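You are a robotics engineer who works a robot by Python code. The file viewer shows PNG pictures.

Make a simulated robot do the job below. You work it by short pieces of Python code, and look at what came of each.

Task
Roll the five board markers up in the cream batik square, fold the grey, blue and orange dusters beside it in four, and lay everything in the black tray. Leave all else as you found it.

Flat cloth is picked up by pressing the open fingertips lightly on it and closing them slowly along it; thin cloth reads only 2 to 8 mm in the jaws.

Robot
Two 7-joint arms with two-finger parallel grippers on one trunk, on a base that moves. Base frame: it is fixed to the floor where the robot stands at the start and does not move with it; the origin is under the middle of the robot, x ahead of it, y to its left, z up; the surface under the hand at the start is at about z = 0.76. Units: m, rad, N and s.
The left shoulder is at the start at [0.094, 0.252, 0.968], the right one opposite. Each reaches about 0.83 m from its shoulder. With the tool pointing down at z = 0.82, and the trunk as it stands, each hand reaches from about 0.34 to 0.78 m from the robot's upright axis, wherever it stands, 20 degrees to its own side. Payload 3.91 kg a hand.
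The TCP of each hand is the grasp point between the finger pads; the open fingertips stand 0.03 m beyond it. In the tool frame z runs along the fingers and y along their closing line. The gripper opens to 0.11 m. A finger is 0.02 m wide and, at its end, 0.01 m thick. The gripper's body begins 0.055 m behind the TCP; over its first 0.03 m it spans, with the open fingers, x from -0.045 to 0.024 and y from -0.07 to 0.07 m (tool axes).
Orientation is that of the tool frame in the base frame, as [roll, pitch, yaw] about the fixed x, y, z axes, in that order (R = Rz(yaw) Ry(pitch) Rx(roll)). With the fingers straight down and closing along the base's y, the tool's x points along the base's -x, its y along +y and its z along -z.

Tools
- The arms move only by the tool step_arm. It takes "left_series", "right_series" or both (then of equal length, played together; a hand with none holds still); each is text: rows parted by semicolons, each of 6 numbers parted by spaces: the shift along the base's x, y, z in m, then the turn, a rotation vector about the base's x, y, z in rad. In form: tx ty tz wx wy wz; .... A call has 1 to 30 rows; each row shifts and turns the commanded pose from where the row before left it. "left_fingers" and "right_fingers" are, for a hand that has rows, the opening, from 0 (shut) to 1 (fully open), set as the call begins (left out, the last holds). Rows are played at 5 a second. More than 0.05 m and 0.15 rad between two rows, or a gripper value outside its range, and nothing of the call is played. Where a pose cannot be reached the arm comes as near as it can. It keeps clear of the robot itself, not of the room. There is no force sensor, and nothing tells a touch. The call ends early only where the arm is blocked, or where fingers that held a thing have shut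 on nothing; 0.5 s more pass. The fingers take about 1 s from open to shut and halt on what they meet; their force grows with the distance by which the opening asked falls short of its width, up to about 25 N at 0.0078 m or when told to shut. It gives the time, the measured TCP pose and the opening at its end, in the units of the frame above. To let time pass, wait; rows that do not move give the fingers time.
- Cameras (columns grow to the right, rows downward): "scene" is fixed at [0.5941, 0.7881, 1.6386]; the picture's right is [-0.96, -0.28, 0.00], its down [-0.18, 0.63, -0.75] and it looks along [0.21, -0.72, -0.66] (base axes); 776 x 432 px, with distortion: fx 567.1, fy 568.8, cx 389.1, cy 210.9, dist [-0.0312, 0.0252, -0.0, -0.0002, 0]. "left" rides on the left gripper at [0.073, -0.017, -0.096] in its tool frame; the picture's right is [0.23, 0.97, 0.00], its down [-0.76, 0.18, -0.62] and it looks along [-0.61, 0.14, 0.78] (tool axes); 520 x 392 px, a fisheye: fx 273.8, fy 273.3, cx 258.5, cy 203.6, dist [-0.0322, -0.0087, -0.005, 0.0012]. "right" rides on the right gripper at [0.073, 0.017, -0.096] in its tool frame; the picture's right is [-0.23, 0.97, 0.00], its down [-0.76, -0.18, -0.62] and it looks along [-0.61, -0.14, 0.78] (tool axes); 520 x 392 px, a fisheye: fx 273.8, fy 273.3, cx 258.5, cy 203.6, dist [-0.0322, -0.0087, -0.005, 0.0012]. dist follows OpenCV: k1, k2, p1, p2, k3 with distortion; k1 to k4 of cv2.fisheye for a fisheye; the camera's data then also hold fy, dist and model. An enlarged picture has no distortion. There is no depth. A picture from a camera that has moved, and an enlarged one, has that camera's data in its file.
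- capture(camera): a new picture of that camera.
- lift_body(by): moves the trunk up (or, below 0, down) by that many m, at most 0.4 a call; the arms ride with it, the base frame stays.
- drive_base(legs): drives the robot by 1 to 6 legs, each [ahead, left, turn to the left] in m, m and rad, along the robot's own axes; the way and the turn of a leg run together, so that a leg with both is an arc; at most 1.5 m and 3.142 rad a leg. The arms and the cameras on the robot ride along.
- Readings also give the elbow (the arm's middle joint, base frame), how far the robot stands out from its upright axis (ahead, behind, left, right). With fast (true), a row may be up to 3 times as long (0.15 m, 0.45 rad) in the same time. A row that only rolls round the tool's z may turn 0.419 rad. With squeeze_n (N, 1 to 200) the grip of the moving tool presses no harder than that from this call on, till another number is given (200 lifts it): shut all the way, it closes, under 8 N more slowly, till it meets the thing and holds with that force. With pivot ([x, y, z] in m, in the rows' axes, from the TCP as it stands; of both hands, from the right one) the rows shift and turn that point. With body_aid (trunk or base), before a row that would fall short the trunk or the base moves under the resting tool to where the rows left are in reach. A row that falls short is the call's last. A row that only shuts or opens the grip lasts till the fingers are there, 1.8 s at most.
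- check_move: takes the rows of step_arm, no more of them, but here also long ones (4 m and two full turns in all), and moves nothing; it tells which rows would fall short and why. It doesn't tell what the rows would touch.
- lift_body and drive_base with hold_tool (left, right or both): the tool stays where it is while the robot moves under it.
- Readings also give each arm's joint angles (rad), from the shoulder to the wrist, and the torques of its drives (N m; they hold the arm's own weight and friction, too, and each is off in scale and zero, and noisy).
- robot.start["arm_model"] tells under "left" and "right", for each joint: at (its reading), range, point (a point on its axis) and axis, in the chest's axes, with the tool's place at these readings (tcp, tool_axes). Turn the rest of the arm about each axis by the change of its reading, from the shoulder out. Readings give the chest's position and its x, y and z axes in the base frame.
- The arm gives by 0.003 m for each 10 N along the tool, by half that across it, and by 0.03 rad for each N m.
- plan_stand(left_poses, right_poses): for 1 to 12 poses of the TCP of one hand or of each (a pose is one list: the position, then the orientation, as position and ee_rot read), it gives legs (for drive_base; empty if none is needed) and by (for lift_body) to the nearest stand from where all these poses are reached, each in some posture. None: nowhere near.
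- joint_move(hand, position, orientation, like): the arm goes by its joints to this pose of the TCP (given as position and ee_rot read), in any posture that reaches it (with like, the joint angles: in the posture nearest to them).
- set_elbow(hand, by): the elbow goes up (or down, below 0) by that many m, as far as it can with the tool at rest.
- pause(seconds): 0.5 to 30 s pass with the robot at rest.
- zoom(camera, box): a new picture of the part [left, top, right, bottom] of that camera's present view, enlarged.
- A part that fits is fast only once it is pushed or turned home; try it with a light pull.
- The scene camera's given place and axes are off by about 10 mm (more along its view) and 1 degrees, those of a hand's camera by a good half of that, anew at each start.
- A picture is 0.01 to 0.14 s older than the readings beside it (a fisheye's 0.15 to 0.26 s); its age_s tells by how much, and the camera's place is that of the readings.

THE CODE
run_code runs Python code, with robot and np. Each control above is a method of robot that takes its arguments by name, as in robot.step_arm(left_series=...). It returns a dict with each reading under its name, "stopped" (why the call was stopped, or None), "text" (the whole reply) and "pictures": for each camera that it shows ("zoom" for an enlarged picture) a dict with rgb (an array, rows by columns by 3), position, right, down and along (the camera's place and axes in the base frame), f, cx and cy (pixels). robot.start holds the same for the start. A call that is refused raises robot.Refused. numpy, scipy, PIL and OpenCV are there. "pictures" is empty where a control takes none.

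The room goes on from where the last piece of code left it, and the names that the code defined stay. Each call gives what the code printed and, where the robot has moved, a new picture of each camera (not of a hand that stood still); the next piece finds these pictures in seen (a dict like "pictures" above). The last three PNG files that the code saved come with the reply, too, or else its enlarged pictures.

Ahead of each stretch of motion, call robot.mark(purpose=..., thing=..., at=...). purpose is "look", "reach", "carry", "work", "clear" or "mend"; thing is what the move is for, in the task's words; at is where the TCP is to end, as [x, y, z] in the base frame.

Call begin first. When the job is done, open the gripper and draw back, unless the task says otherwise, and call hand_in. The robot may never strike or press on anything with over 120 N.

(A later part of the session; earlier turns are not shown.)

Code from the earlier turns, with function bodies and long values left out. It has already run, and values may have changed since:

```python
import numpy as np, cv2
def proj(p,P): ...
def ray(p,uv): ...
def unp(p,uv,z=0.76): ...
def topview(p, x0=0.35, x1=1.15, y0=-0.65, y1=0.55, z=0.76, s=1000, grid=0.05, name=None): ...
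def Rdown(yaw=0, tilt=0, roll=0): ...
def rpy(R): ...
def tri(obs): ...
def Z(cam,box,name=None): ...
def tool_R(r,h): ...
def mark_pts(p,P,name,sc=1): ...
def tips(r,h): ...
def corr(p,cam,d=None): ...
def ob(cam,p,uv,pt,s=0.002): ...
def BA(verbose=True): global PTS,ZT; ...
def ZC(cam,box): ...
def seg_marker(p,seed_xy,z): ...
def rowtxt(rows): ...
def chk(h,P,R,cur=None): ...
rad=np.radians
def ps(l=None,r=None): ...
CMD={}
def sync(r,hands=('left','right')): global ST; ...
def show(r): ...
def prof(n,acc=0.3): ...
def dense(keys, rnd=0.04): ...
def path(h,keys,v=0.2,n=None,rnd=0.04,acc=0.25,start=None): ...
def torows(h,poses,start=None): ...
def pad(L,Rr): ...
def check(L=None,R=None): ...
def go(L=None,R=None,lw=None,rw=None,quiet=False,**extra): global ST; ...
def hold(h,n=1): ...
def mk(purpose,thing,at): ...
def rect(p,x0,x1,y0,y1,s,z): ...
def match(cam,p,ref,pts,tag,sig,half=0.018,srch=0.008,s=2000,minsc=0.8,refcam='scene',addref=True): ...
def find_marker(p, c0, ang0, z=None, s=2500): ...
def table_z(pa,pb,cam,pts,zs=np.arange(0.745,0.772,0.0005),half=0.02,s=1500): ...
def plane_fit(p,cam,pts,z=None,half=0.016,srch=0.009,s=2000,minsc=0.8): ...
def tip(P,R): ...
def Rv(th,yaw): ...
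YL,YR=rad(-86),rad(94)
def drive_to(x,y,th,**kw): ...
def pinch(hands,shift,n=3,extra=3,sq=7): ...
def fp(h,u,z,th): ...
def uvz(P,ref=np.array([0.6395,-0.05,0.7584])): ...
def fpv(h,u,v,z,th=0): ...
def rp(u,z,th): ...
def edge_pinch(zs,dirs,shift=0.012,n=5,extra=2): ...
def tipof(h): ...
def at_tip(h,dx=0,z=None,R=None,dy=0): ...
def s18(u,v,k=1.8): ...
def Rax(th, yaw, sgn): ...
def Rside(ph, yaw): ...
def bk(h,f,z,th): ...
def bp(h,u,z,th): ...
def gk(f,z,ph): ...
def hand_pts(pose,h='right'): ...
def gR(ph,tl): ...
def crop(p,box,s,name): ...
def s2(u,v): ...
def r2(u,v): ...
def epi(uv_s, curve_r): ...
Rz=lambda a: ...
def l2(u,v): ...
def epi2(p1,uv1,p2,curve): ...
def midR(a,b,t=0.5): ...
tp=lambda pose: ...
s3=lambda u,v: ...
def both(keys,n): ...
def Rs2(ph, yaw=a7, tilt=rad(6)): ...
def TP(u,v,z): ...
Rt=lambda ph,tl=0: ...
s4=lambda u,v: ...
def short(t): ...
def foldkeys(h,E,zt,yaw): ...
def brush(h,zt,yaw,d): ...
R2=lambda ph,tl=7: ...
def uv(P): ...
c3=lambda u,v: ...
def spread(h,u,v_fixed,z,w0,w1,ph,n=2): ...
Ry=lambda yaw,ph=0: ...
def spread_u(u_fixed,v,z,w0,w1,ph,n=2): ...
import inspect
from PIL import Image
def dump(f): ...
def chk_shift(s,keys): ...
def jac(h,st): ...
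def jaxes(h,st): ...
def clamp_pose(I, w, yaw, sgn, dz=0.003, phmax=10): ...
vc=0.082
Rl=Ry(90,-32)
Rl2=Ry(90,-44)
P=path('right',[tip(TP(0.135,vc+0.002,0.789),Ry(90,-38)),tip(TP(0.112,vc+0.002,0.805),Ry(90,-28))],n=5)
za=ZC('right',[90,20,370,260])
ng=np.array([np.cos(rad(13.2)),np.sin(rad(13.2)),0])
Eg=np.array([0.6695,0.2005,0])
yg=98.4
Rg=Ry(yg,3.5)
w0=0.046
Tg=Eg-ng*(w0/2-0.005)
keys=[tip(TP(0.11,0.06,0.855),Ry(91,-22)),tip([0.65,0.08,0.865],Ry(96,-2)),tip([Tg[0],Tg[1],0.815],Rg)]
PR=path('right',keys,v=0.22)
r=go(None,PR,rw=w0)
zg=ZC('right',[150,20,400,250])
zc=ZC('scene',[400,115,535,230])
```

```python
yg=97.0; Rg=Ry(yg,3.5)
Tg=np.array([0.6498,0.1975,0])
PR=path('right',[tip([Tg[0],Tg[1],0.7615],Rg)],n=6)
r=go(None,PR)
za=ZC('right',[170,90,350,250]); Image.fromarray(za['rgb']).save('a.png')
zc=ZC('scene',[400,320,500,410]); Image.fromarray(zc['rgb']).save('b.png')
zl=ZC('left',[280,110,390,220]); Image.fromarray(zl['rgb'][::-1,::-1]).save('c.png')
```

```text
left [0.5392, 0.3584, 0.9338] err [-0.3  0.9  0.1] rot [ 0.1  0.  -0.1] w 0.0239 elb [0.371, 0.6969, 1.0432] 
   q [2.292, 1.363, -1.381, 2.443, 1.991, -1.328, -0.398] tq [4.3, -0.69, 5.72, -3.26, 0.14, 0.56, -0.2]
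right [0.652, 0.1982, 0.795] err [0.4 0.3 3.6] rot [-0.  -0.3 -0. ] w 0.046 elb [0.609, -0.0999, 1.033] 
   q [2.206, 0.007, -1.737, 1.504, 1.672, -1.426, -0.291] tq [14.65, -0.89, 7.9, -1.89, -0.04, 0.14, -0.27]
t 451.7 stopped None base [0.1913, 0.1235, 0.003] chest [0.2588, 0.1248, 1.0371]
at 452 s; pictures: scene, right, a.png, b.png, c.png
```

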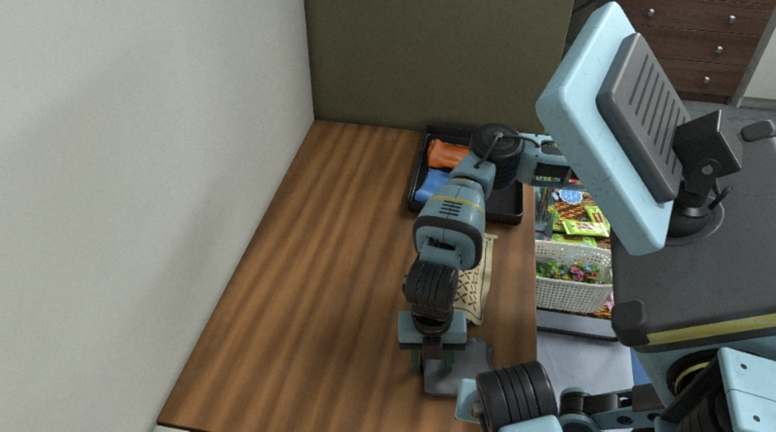

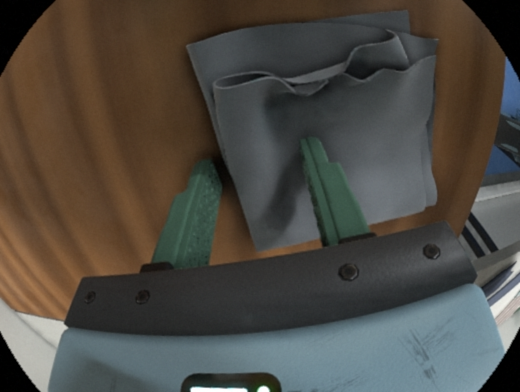

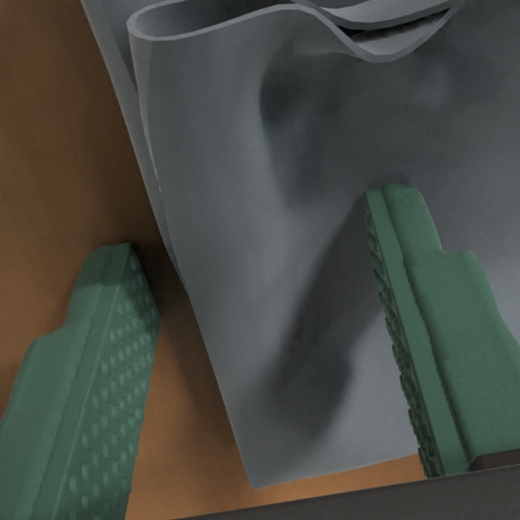

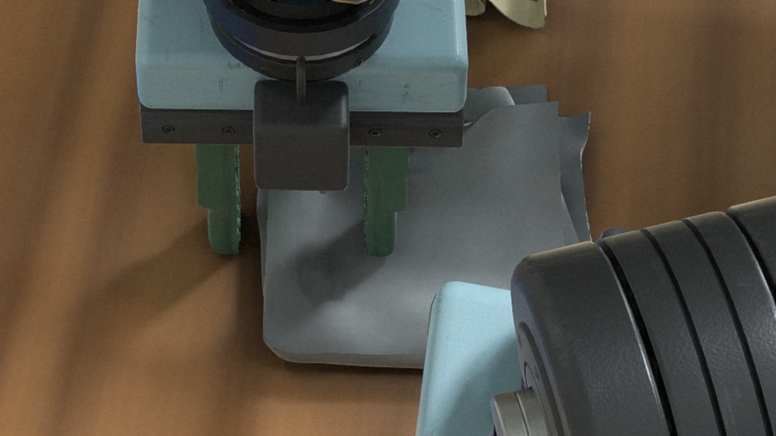

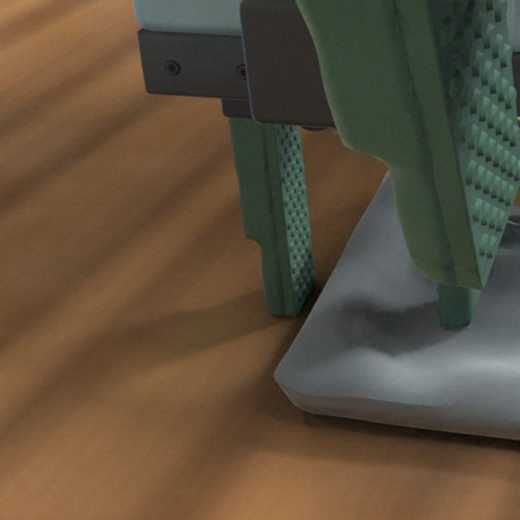

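```python
Ig=np.array([Tg[0],Tg[1],0.7615])+Rg[:,1]*0.023; Ig[2]=0.7625
mk('work','grey duster',list(clamp_pose(Ig,0.005,yg,-1)[0]))
for wf,wa in ((0.042,0.038),(0.034,0.030),(0.0265,0.023),(0.0195,0.016)):
    r=go(None,[clamp_pose(Ig,wa,yg,-1)],rw=wf,quiet=True,squeeze_n=20)
    print(r['right_width'],np.round((np.array(r['right_position'])-CMD['right'][0])*1000,1),r['right_joint torques'],r['time_s'])
za=ZC('right',[170,60,380,250]); Image.fromarray(za['rgb']).save('a.png')
zc=ZC('scene',[410,330,490,402]); Image.fromarray(zc['rgb']).save('b.png')
zl=ZC('left',[280,110,370,200]); Image.fromarray(zl['rgb'][::-1,::-1]).save('c.png')
```

```text
0.0426 [3.4 0.8 3.4] [11.83, -2.0, 7.24, -0.03, 1.35, -0.25, -0.28] 452.3
0.0343 [4.1 0.5 3.9] [11.45, -2.98, 6.78, 0.62, 1.67, -0.4, -0.24] 453.0
0.0276 [4.1 0.3 3.8] [10.89, -2.84, 6.67, 0.41, 1.76, -0.59, -0.23] 453.5
0.0211 [4.5 0.8 3.8] [10.52, -3.69, 7.0, 0.72, 1.95, -0.42, -0.26] 453.9
at 454 s; pictures: scene, right, a.png, b.png, c.png
```

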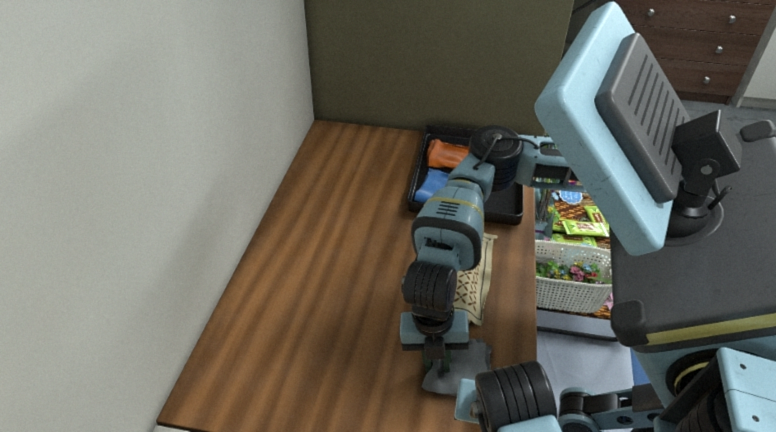

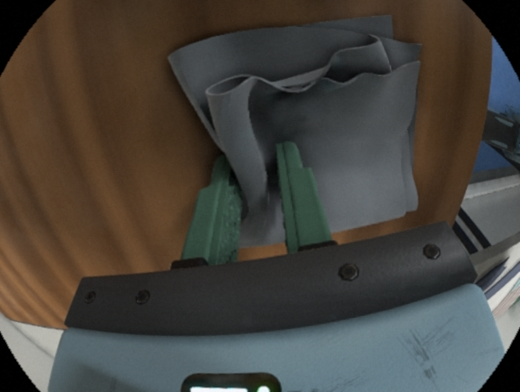

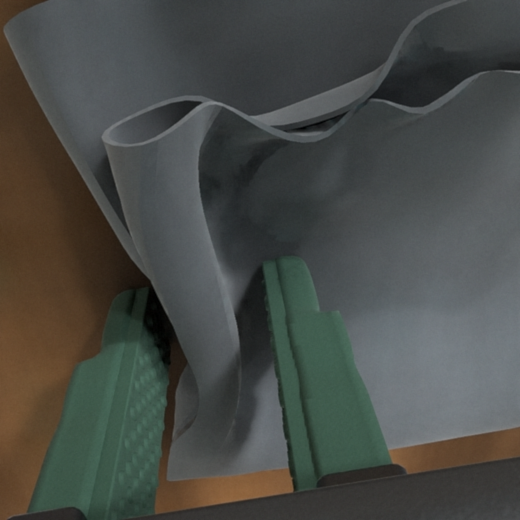

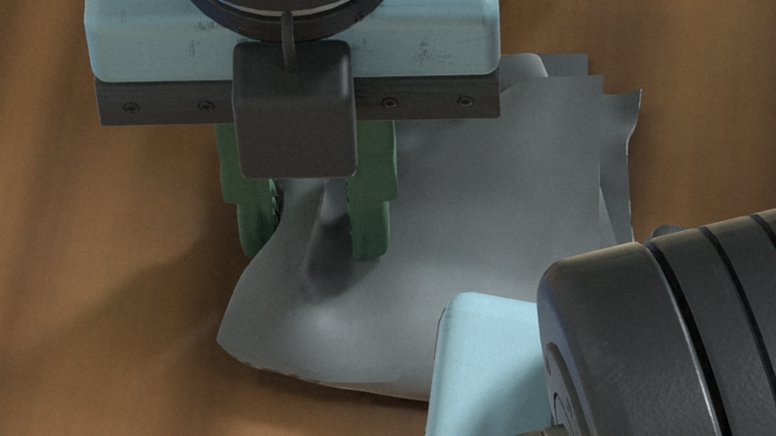

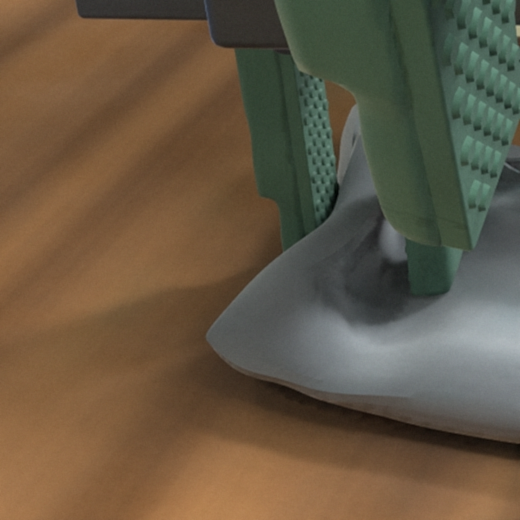

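```python
r=go(None,[clamp_pose(Ig+[0,0,0.0005],0.010,yg,-1)],rw=0.0135,quiet=True,squeeze_n=20)
print(r['right_width'],np.round((np.array(r['right_position'])-CMD['right'][0])*1000,1),r['right_joint torques'],r['time_s'])
r=go(None,[clamp_pose(Ig+[0,0,0.0015],0.007,yg,-1)]*3,rw=0,quiet=True,squeeze_n=25)
print(r['right_width'],np.round((np.array(r['right_position'])-CMD['right'][0])*1000,1),r['right_joint torques'],r['time_s'])
za=ZC('right',[170,60,380,250]); Image.fromarray(za['rgb']).save('a.png')
zc=ZC('scene',[410,330,490,402]); Image.fromarray(zc['rgb']).save('b.png')
zl=ZC('left',[280,110,370,200]); Image.fromarray(zl['rgb'][::-1,::-1]).save('c.png')
```

```text
0.0143 [3.6 0.6 3.3] [11.82, -2.33, 7.58, 0.42, 1.46, -0.36, -0.26] 454.6
0.0075 [1.5 0.3 2.8] [13.96, -1.53, 7.92, -1.08, 0.36, 0.19, -0.27] 455.4
at 455 s; pictures: scene, right, a.png, b.png, c.png
```

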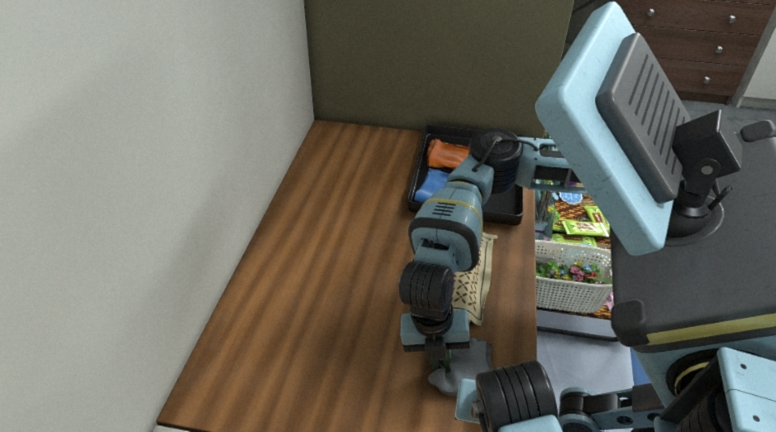

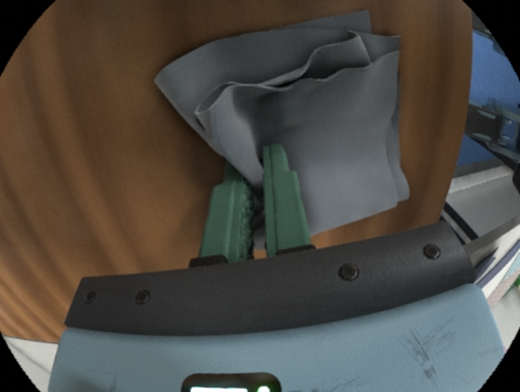

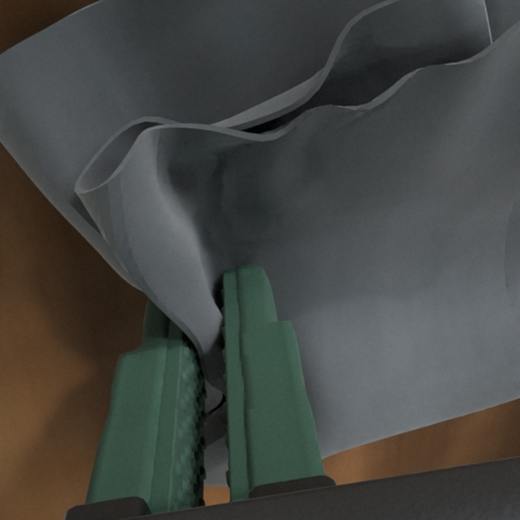

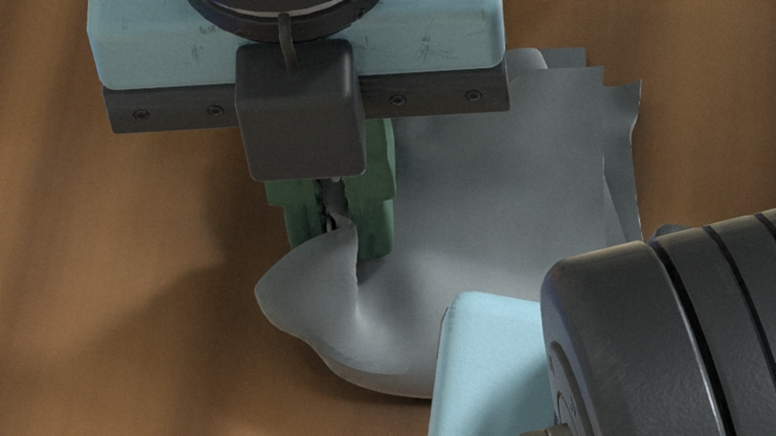

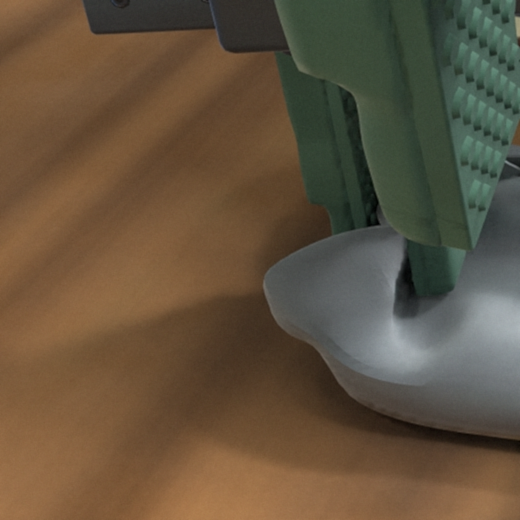

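```python
P0=np.array(tipof('right')); print(P0)
mk('carry','grey duster',list(tip(TP(0.18,0.16,0.80),Rt(30))[0]))
PR=path('right',[tip(P0-ng*0.003+[0,0,0.02],Ry(yg,10)),tip(P0-ng*0.016+[0,0,0.055],Ry(yg,10))],n=6)
r=go(None,PR)
za=ZC('right',[170,40,390,260]); Image.fromarray(za['rgb']).save('a.png')
zc=ZC('scene',[405,300,505,402]); Image.fromarray(zc['rgb']).save('b.png')
zl=ZC('left',[240,100,380,240]); Image.fromarray(zl['rgb'][::-1,::-1]).save('c.png')
```

```text
[0.63070203 0.19351023 0.76339223]
left [0.5396, 0.3584, 0.9336] err [ 0.1  0.9 -0.1] rot [0.1 0.  0. ] w 0.0239 elb [0.371, 0.6971, 1.0429] 
   q [2.292, 1.363, -1.382, 2.445, 1.99, -1.328, -0.398] tq [4.03, -0.26, 6.0, -3.5, 0.15, 0.49, -0.11]
right [0.6209, 0.1904, 0.8478] err [ 0.7 -0.5 -0.1] rot [-0.1  0.  -0.1] w 0.0034 elb [0.6089, -0.107, 1.055] 
   q [2.262, 0.031, -1.648, 1.559, 1.834, -1.545, -0.262] tq [16.21, -1.05, 10.61, -2.22, 0.43, -0.06, -0.36]
t 457.0 stopped None base [0.1914, 0.1235, 0.003] chest [0.2592, 0.1248, 1.0374]
at 457 s; pictures: scene, right, a.png, b.png, c.png
```

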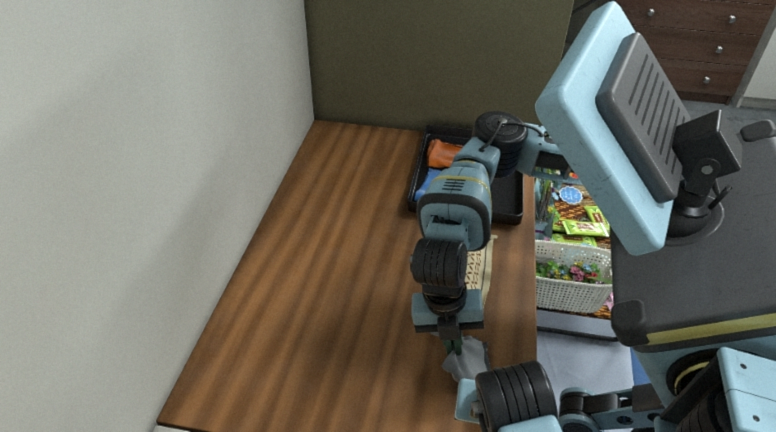

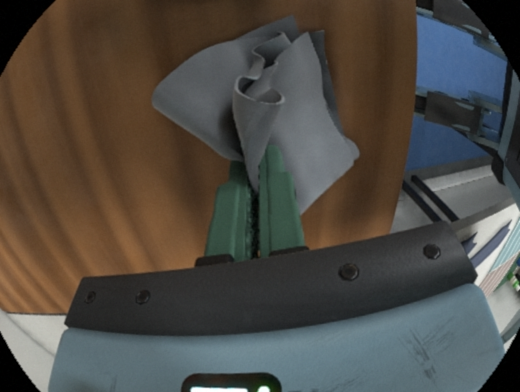

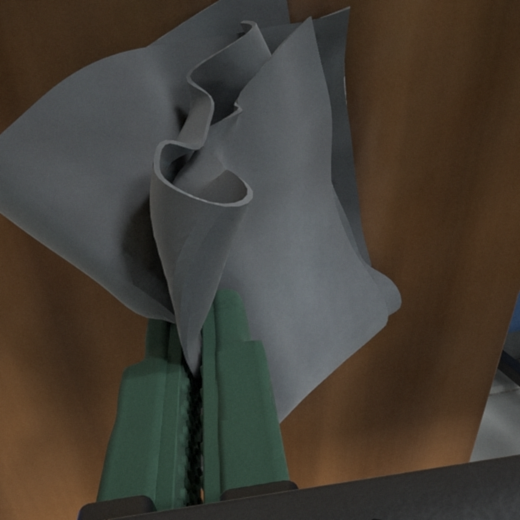

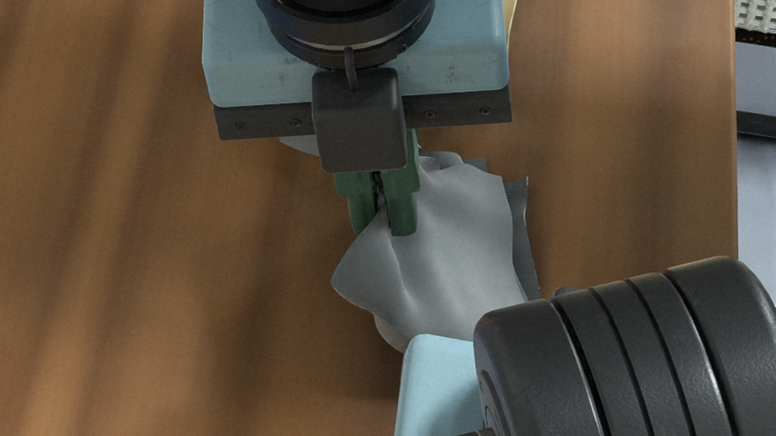

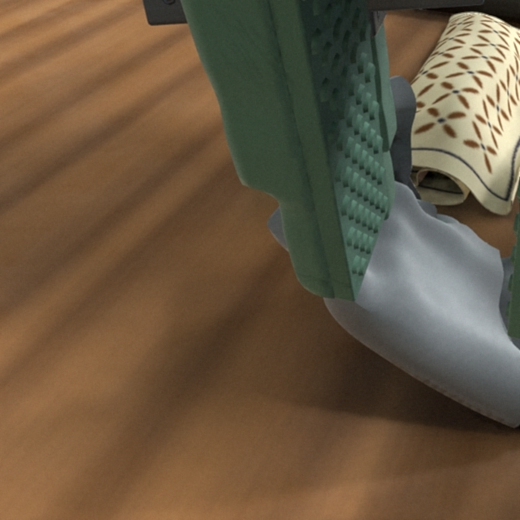

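```python
za=ZC('right',[205,125,295,215]); Image.fromarray(za['rgb']).save('a.png')
zc=ZC('scene',[432,325,477,370]); Image.fromarray(zc['rgb']).save('b.png')
```

```text
at 457 s; pictures: a.png, b.png
```

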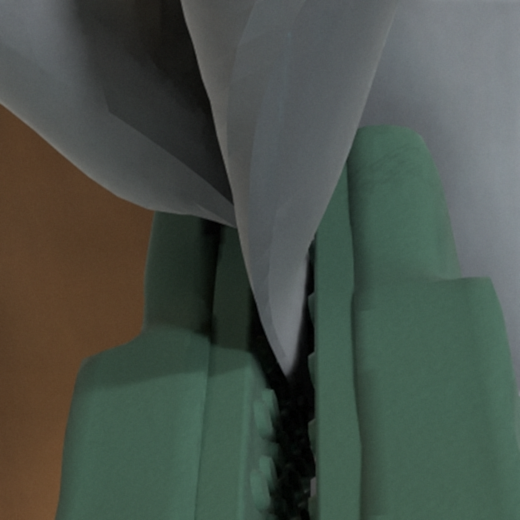

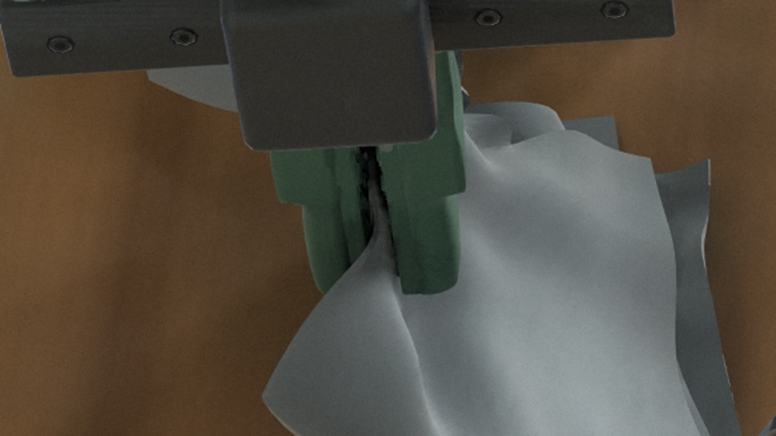

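```python
keys=[tip([0.592,0.183,0.87],Ry(yg,7)),tip([0.595,0.15,0.925],Ry(yg-6,4)),tip([0.64,-0.03,0.94],Ry(50,4)),tip(TP(0.183,0.065,0.935),Rt(8))]
PR=path('right',keys,v=0.15)
print(len(PR),check(None,PR[:30]))
r=go(None,PR)
za=ZC('right',[110,20,400,260]); Image.fromarray(za['rgb']).save('a.png')
zc=ZC('scene',[385,90,545,235]); Image.fromarray(zc['rgb']).save('b.png')
```

```text
25 every row is in reach
left [0.5397, 0.3585, 0.9336] err [ 0.2  1.  -0.1] rot [0.1 0.  0. ] w 0.0239 elb [0.371, 0.6971, 1.0429] 
   q [2.293, 1.363, -1.381, 2.443, 1.993, -1.33, -0.398] tq [3.89, -1.12, 6.36, -3.97, 0.13, 0.56, -0.12]
right [0.7215, -0.29, 0.9648] err [ 1.4 -0.4  0.1] rot [ 0.1 -0.   0.1] w 0.0034 elb [0.439, -0.4139, 1.0822] 
   q [2.527, 1.121, -1.679, 1.538, 1.854, -1.738, 0.367] tq [12.63, -5.97, 10.36, -2.32, 0.28, 0.12, -0.33]
t 462.4 stopped None base [0.1914, 0.1235, 0.003] chest [0.2595, 0.1249, 1.0366]
at 463 s; pictures: scene, right, a.png, b.png
```

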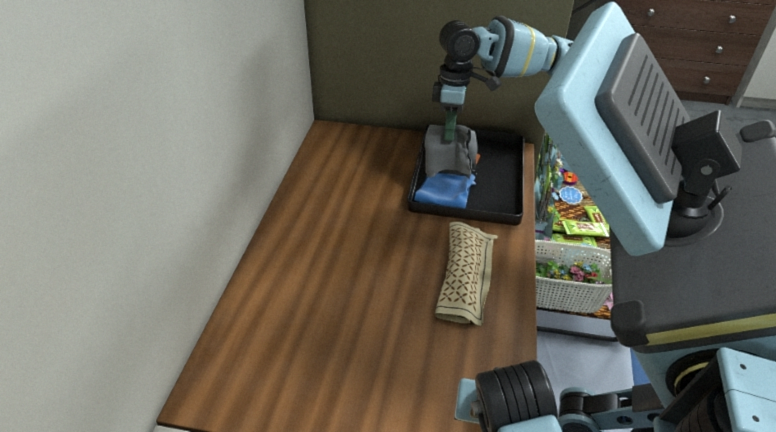

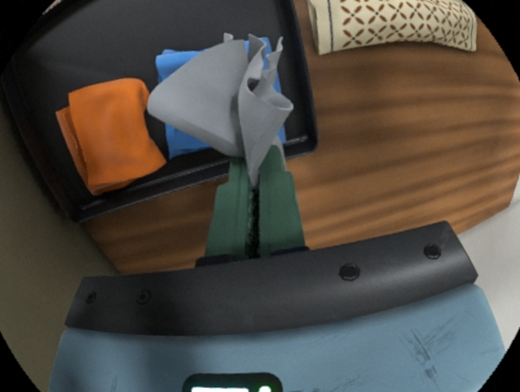

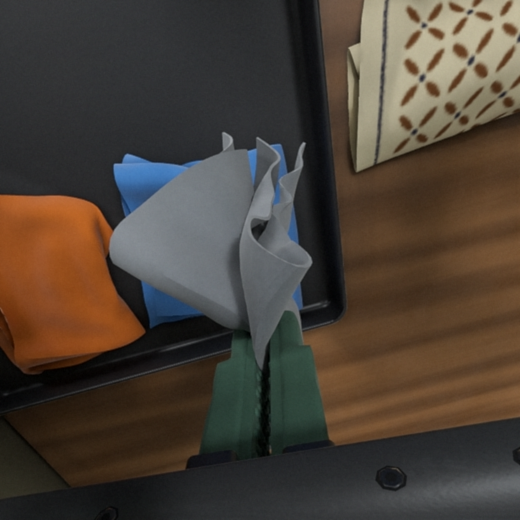

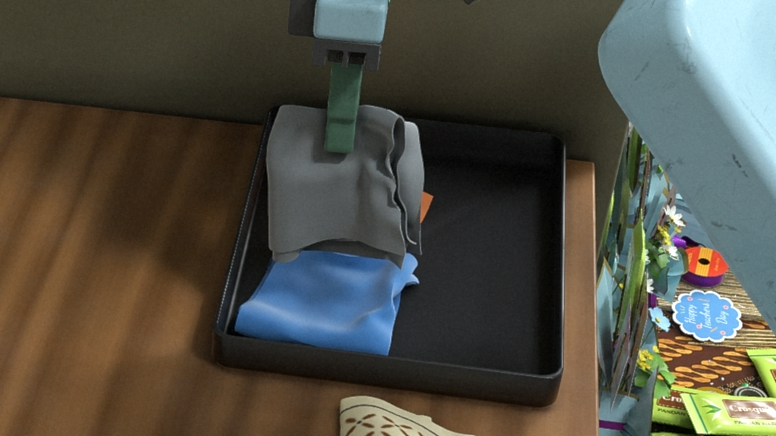

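```python
def on_v(p,px,v):
    a=uv(unp(p,px,0.76)[0]); b=uv(unp(p,px,0.9)[0]); t=(v-a[1])/(b[1]-a[1]); return np.round(a+(b-a)*t,3)
for px in [(285,261),(272,250),(405,268),(421,255),(345,254)]:
    print(px,on_v(zc,px,0.045),on_v(zc,px,0.06),on_v(zc,px,0.075))
for px in [(303,142),(258,138),(224,132),(112,240)]:
    print(px,[np.round(uv(unp(za,px,z)[0]),3) for z in (0.82,0.84,0.9)])
print('blue',[np.round(uv(unp(za,px,0.775)[0]),3) for px in [(113,165),(128,153),(150,328),(302,305),(283,146)]])
print('orange',[np.round(uv(unp(za,px,0.775)[0]),3) for px in [(145,333),(112,230),(60,195),(25,372)]])
```

```text
(285, 261) [0.22  0.045 0.833] [0.221 0.06  0.822] [0.222 0.075 0.81 ]
(272, 250) [0.231 0.045 0.842] [0.232 0.06  0.831] [0.233 0.075 0.82 ]
(405, 268) [0.127 0.045 0.839] [0.126 0.06  0.828] [0.126 0.075 0.817]
(421, 255) [0.116 0.045 0.854] [0.115 0.06  0.843] [0.115 0.075 0.831]
(345, 254) [0.174 0.045 0.847] [0.175 0.06  0.835] [0.175 0.075 0.824]
(303, 142) [array([0.131, 0.016, 0.82 ]), array([0.13, 0.02, 0.84]), array([0.126, 0.032, 0.9  ])]
(258, 138) [array([0.123, 0.041, 0.82 ]), array([0.122, 0.043, 0.84 ]), array([0.12 , 0.049, 0.9  ])]
(224, 132) [array([0.116, 0.059, 0.82 ]), array([0.116, 0.06 , 0.84 ]), array([0.115, 0.061, 0.9  ])]
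(112, 240) [array([0.152, 0.145, 0.82 ]), array([0.149, 0.138, 0.84 ]), array([0.14 , 0.119, 0.9  ])]
blue [array([0.116, 0.136, 0.775]), array([0.112, 0.123, 0.775]), array([0.234, 0.164, 0.775]), array([0.253, 0.028, 0.775]), array([0.133, 0.02 , 0.775])]
orange [array([0.238, 0.17 , 0.775]), array([0.153, 0.156, 0.775]), array([0.123, 0.178, 0.775]), array([0.242, 0.287, 0.775])]
at 463 s; pictures: none, as the robot has not moved
```

```python
uc=0.188; v0=0.060; z0=0.779
P1=path('right',[tip(TP(uc,v0,0.894),Rt(22))],n=4)
keys=[tip(TP(uc,v0+dv,z0+h),Rt(ph)) for dv,h,ph in ((0.02,0.103,25),(0.04,0.087,28),(0.064,0.064,30),(0.086,0.04,32),(0.103,0.02,33))]
P2=path('right',keys,n=11,start=P1[-1])
pe,Re=P2[-1]; print('wrist',pe-Re[:,2]*0.19,uv(pe-Re[:,2]*0.19))
print(check(None,P1+P2))
r=go(None,P1+P2)
za=ZC('right',[110,20,430,260]); Image.fromarray(za['rgb']).save('a.png')
zc=ZC('scene',[400,115,515,225]); Image.fromarray(zc['rgb']).save('b.png')
```

```text
wrist [ 0.74300647 -0.50209726  0.98350752] [0.188 0.283 0.984]
every row is in reach
left [0.5396, 0.3584, 0.9336] err [ 0.1  0.9 -0.1] rot [ 0.1  0.  -0.1] w 0.0239 elb [0.37, 0.6968, 1.0449] 
   q [2.325, 1.365, -1.415, 2.443, 1.995, -1.321, -0.401] tq [4.77, -0.25, 6.17, -4.14, 0.19, 0.56, -0.12]
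right [0.7351, -0.3992, 0.824] err [ 0.8 -0.2 -0.2] rot [-0.  -0.   0.1] w 0.0034 elb [0.4509, -0.4121, 1.0181] 
   q [2.147, 1.112, -1.695, 0.913, 2.203, -1.623, -0.305] tq [13.16, -0.96, 8.77, -2.08, 0.7, -0.04, -0.33]
t 466.2 stopped None base [0.1914, 0.1235, 0.003] chest [0.2593, 0.1248, 1.0369]
at 466 s; pictures: scene, right, a.png, b.png
```

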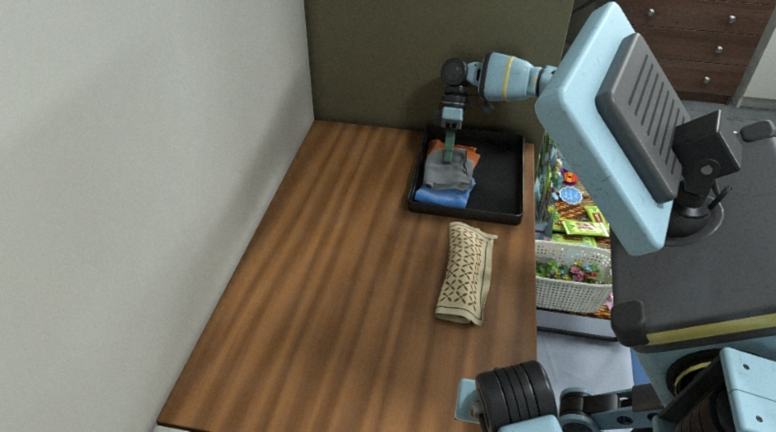

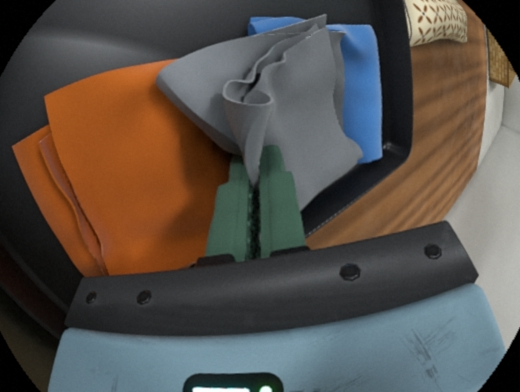

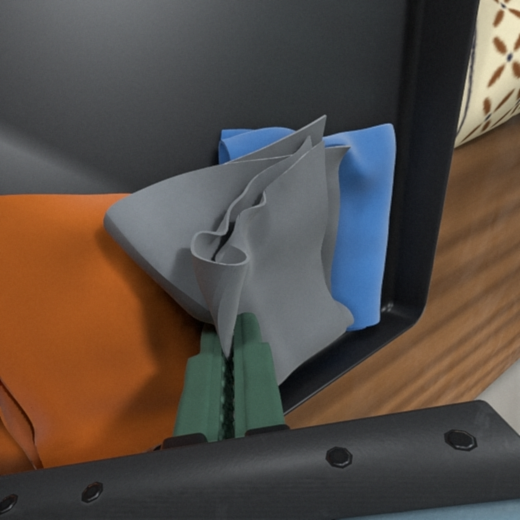

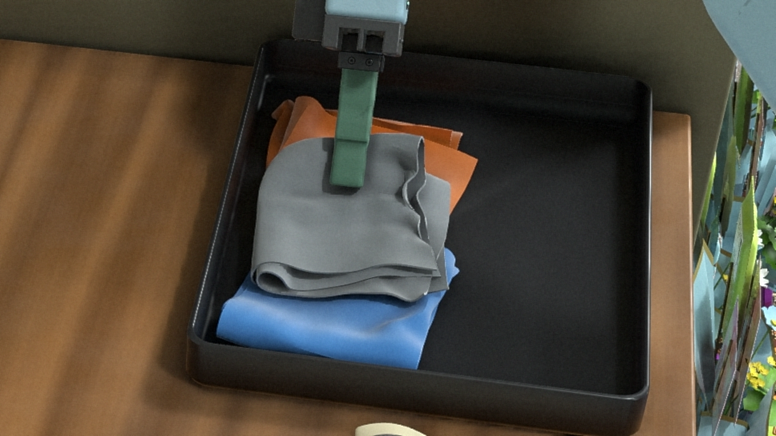

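```python
mk('clear','grey duster',list(tip(TP(uc,0.215,0.82),Rt(19))[0]))
P=[tip(TP(uc,0.161,0.801),Rt(33))]*2
r=go(None,P,rw=0.014,quiet=True)
P=path('right',[tip(TP(uc,0.188,0.803),Rt(26)),tip(TP(uc,0.214,0.817),Rt(19))],n=5)
for pe,Re in P: print(np.round(uv(pe-Re[:,2]*0.19),3))
r=go(None,P)
za=ZC('right',[110,20,430,260]); Image.fromarray(za['rgb']).save('a.png')
zc=ZC('scene',[400,115,515,225]); Image.fromarray(zc['rgb']).save('b.png')
```

```text
[0.188 0.282 0.99 ]
[0.188 0.284 0.998]
[0.188 0.285 1.007]
[0.188 0.285 1.019]
[0.188 0.286 1.025]
left [0.5396, 0.3584, 0.9335] err [ 0.1  0.9 -0.2] rot [0.1 0.  0. ] w 0.0239 elb [0.37, 0.6968, 1.0449] 
   q [2.325, 1.365, -1.415, 2.443, 1.995, -1.321, -0.401] tq [4.22, -0.21, 6.3, -4.01, 0.18, 0.57, -0.1]
right [0.739, -0.4436, 0.8453] err [ 0.9 -0.3 -0.1] rot [ 0.3 -0.1 -0.1] w 0.0143 elb [0.4499, -0.4129, 1.034] 
   q [2.244, 1.115, -1.712, 0.908, 1.965, -1.628, -0.29] tq [13.0, -2.71, 8.65, -2.02, 0.55, -0.13, -0.36]
t 468.3 stopped None base [0.1914, 0.1235, 0.003] chest [0.2594, 0.1248, 1.0369]
at 468 s; pictures: scene, right, a.png, b.png
```

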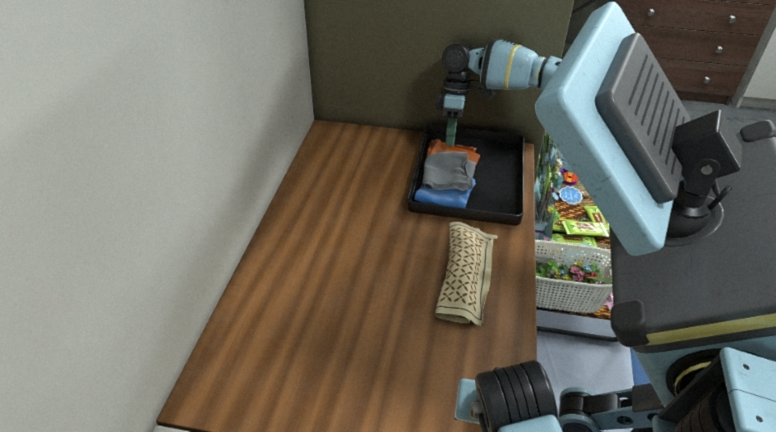

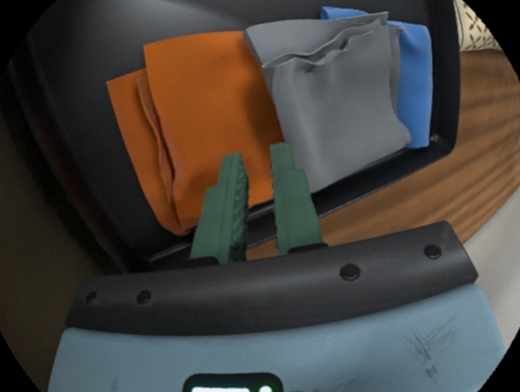

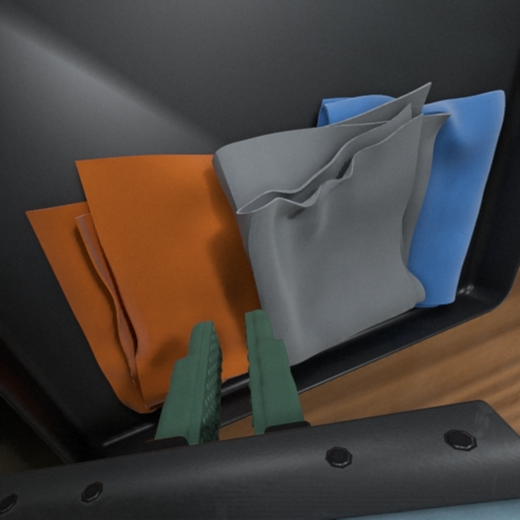

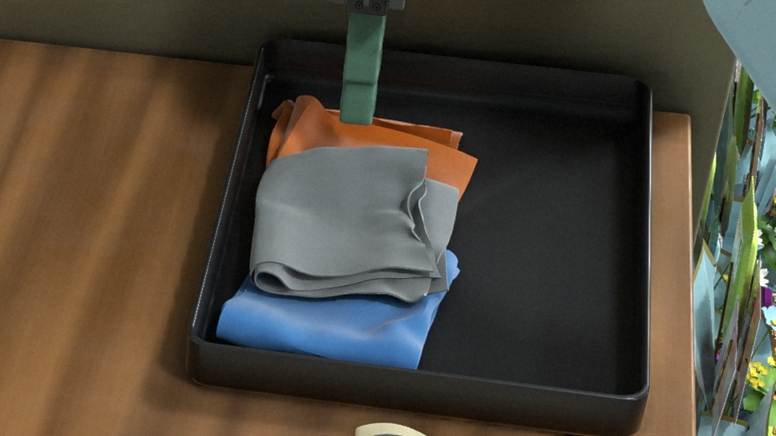

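```python
zc=ZC('scene',[415,210,515,335])
topview(zc,0.53,0.73,-0.23,0.12,z=0.775,s=2800,grid=0.02,name='a.png')
zc2=ZC('scene',[428,285,498,335]); Image.fromarray(zc2['rgb']).save('b.png')
zl=ZC('left',[225,160,300,235]); Image.fromarray(zl['rgb'][::-1,::-1]).save('c.png')
print(np.degrees(YL),np.degrees(YR))
```

```text
-86.0 94.0
at 468 s; pictures: a.png, b.png, c.png
```

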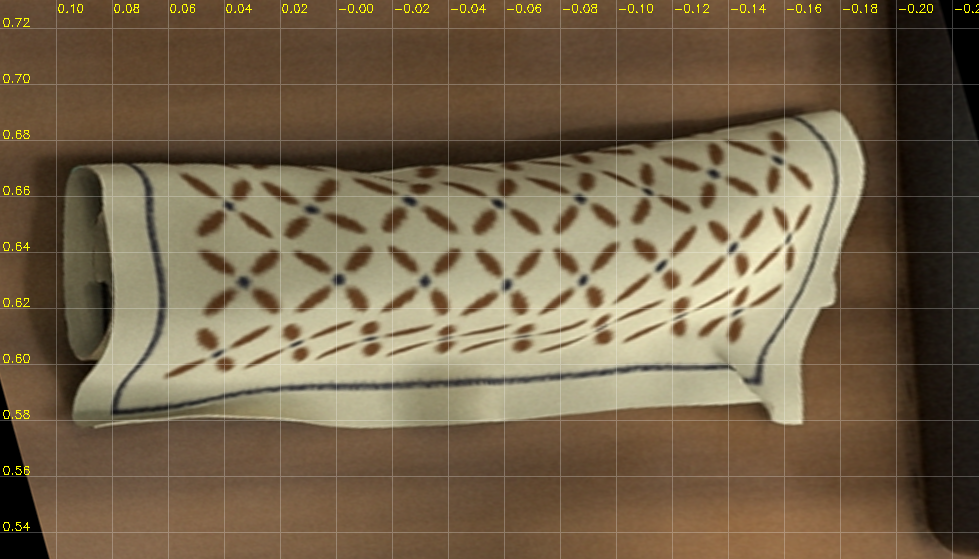

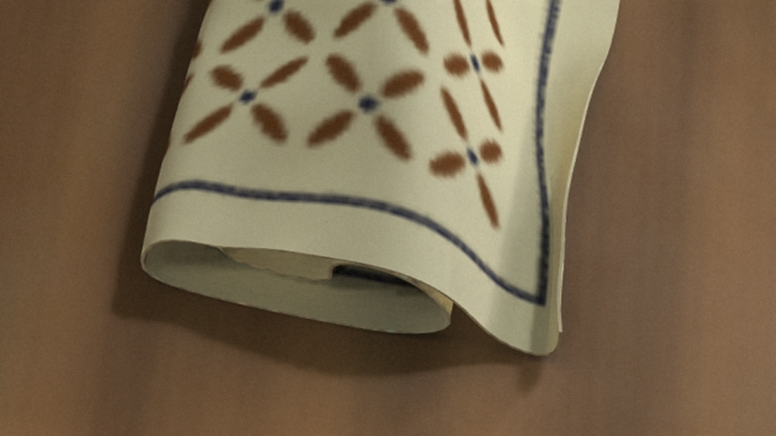

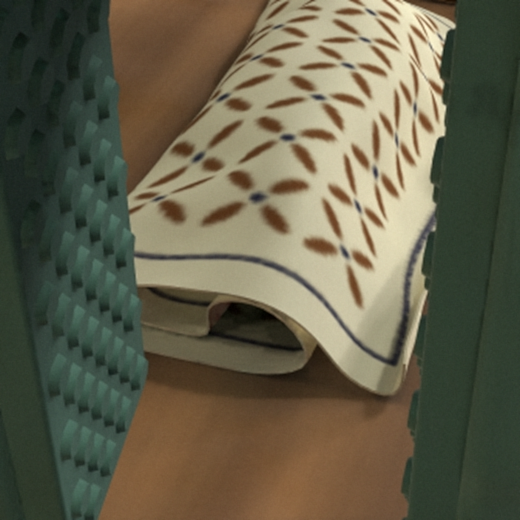

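```python
def RR(lean): return Rdown(YL,rad(lean))
print(RR(20))
import re
def chkL(keys,h='left'):
    P=path(h,keys,v=0.24)
    if len(P)>30: P=path(h,keys,n=30)
    return check(P,None) if h=='left' else check(None,P)
for s in (0.095,0.125,0.155):
    d=np.array([0,s,0])
    for lean in (25,35):
        keys=[tip([0.632,0.05,0.85],RR(20)),tip(TP(0.085,0.057,0.845)+d,RR(lean)),tip(TP(0.055,0.057,0.765)+d,RR(lean))]
        print(s,lean,str(chkL(keys))[:260])
```

```text
[[-0.06554964  0.99756405  0.02385812]
 [ 0.93740358  0.06975647 -0.341187  ]
 [-0.34202014  0.         -0.93969262]]
0.095 25 left hand would fall short: row 13, 14 (row 13: the arm would meet the robot's body; short by 0.043 m and 0.017 rad; no clear posture reaches the last pose from here; it does with the base -0.071 m ahead and -0.071 to the left; it does with the tool turned by 
0.095 35 left hand would fall short: row 13, 14 (row 13: the arm would meet the robot's body; short by 0.007 m and 0.0 rad; no clear posture reaches the last pose from here; it does with the base -0.071 m ahead and -0.071 to the left; it does with the tool turned by [-
0.125 25 left hand would fall short: row 12, 13 (row 12: the arm would meet the robot's body; short by 0.006 m and 0.0 rad; no clear posture reaches the last pose from here; it does with the base -0.071 m ahead and -0.071 to the left; it does with the tool turned by [-
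0.125 35 every row is in reach
0.155 25 every row is in reach
0.155 35 every row is in reach
at 468 s; pictures: scene
```

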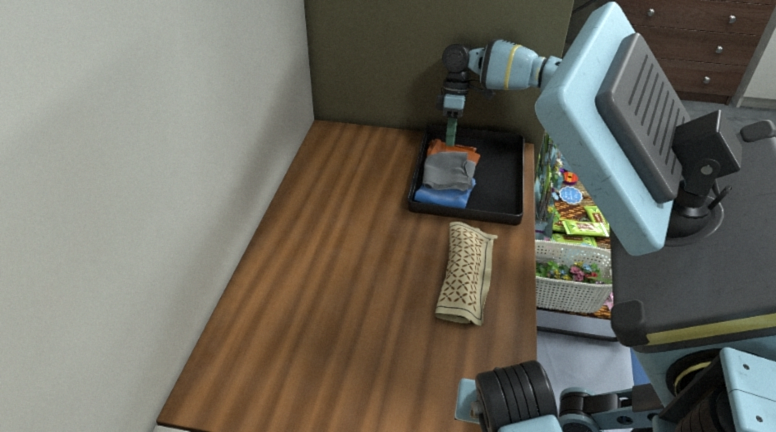

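```python
RLr=RR(30); RRr=RR(17)
TL=np.array([0.629,0.046,0]); TR=np.array([0.641,-0.166,0])
mk('reach','batik roll with the markers',list(tip([TR[0],TR[1],0.767],RRr)[0]))
kR=[tip(TP(uc-0.005,0.195,0.86),Ry(-8,16)),tip([0.67,-0.26,0.865],midR(Rt(19),RRr,0.7)),tip([TR[0],TR[1],0.828],RRr)]
PR=path('right',kR,v=0.15)
PL=path('left',[tip([0.615,0.13,0.87],RR(29)),tip([TL[0],TL[1]+0.003,0.822],RLr)],n=len(PR))
print(len(PR),check(PL,PR))
r=go(PL,PR,lw=0.11,rw=0.11)
za=ZC('right',[90,20,430,260]); Image.fromarray(za['rgb']).save('a.png')
zl=ZC('left',[90,20,430,260]); Image.fromarray(zl['rgb']).save('b.png')
```

```text
21 every row is in reach
left [0.6281, 0.0655, 0.8472] err [ 0.1  1.5 -0.8] rot [ 0.2  0.2 -0. ] w 0.11 elb [0.5969, 0.4669, 1.0209] 
   q [2.152, 0.361, -1.6, 1.95, 1.496, -1.025, 0.099] tq [10.15, 0.42, 8.71, -3.05, -0.01, 0.7, -0.18]
right [0.6412, -0.1569, 0.8566] err [ 0.8  0.4 -0.1] rot [-0.  -0.2  0.1] w 0.11 elb [0.496, -0.3739, 1.073] 
   q [2.402, 0.922, -1.813, 2.135, 1.531, -1.716, 2.693] tq [12.46, -2.36, 9.98, -1.75, 0.06, -0.09, -0.39]
t 472.8 stopped None base [0.1914, 0.1235, 0.003] chest [0.2589, 0.1248, 1.0391]
at 473 s; pictures: scene, right, left, a.png, b.png
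```

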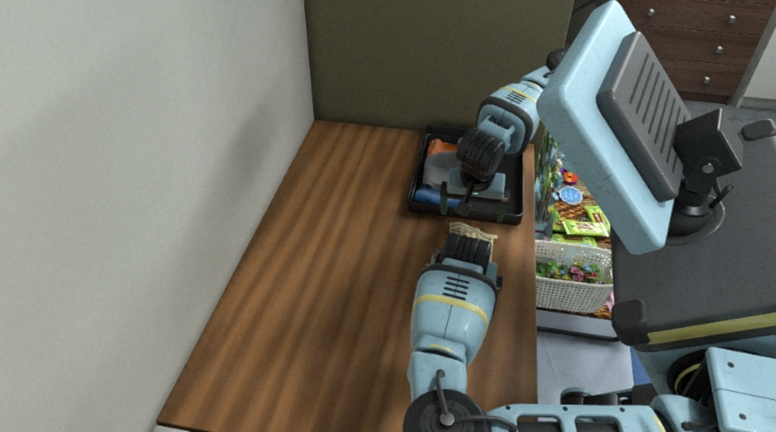

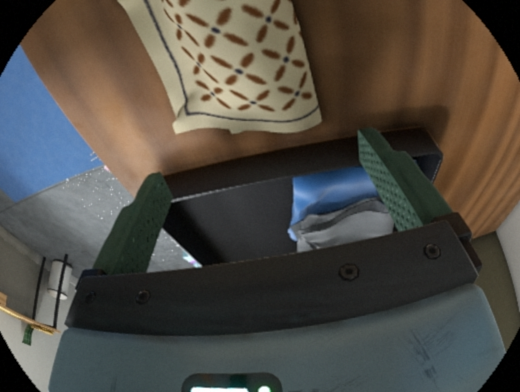

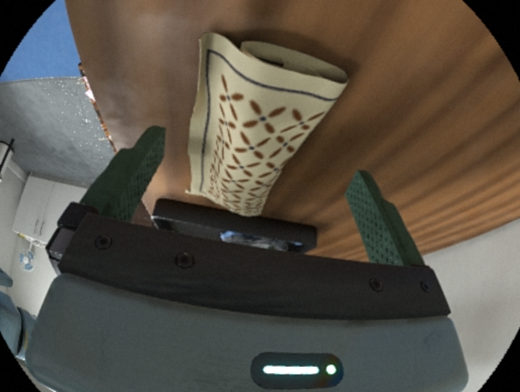

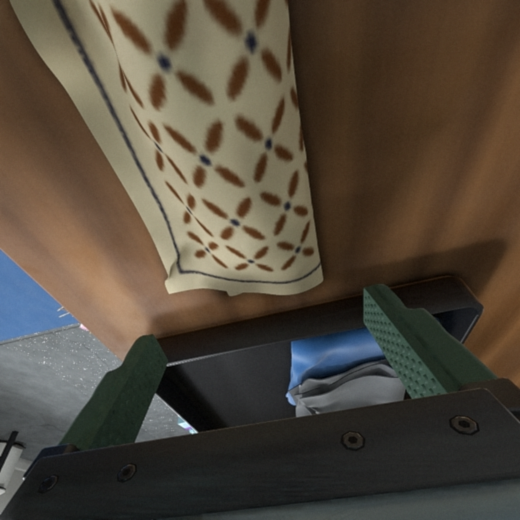

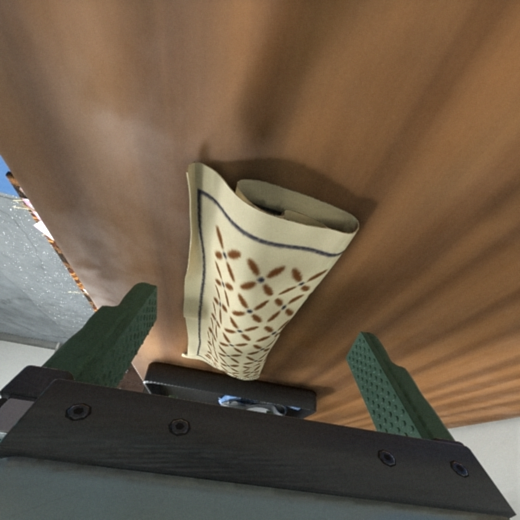

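```python
import cv2
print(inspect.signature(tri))
def sc_px(x,y): return proj(zc,np.array([x,y,0.775]))[0]
# features read from the scene top view (z=0.775 plane) and the hand pictures
print('R tail corner',tri([(zc,sc_px(0.579,-0.166)),(za,(170,293))]))
print('R far edge',tri([(zc,sc_px(0.689,-0.178)),(za,(322,280))]))
print('R dot',tri([(zc,sc_px(0.6725,-0.158)),(za,(298,250))]))
print('R dot2',tri([(zc,sc_px(0.6445,-0.162)),(za,(251,260))]))
print('L tail corner',tri([(zc,sc_px(0.580,0.093)),(zl,(191,164))]))
print('L far edge',tri([(zc,sc_px(0.670,0.092)),(zl,(358,226))]))
print('L near loop',tri([(zc,sc_px(0.602,0.088)),(zl,(237,187))]))
print('L dot',tri([(zc,sc_px(0.6295,0.033)),(zl,(261,281))]))
def overlay(p,T,R,zt,name):
    im=p['rgb'].copy()
    for s in (-1,1):
        q=[np.array([T[0],T[1],zt])+R[:,1]*s*a+R[:,0]*b for a,b in ((0.055,-0.01),(0.055,0.01),(0.065,0.01),(0.065,-0.01))]
        cv2.polylines(im,[np.int32([proj(p,x)[0] for x in q])],True,(255,0,0),1)
    Image.fromarray(im).resize((1040,1040),Image.LANCZOS).save(name)
overlay(za,TR,RRr,0.767,'a.png'); overlay(zl,TL,RLr,0.765,'b.png')
```

```text
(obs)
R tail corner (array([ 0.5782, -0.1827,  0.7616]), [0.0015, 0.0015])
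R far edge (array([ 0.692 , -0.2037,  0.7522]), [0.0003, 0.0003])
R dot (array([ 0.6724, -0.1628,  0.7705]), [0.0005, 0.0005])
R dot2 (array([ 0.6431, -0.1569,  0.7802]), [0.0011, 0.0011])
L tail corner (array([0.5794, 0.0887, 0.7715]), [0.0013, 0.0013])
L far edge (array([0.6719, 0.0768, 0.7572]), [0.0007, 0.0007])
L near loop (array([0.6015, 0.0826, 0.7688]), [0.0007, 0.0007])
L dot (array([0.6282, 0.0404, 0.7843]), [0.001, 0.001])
at 473 s; pictures: a.png, b.png
```

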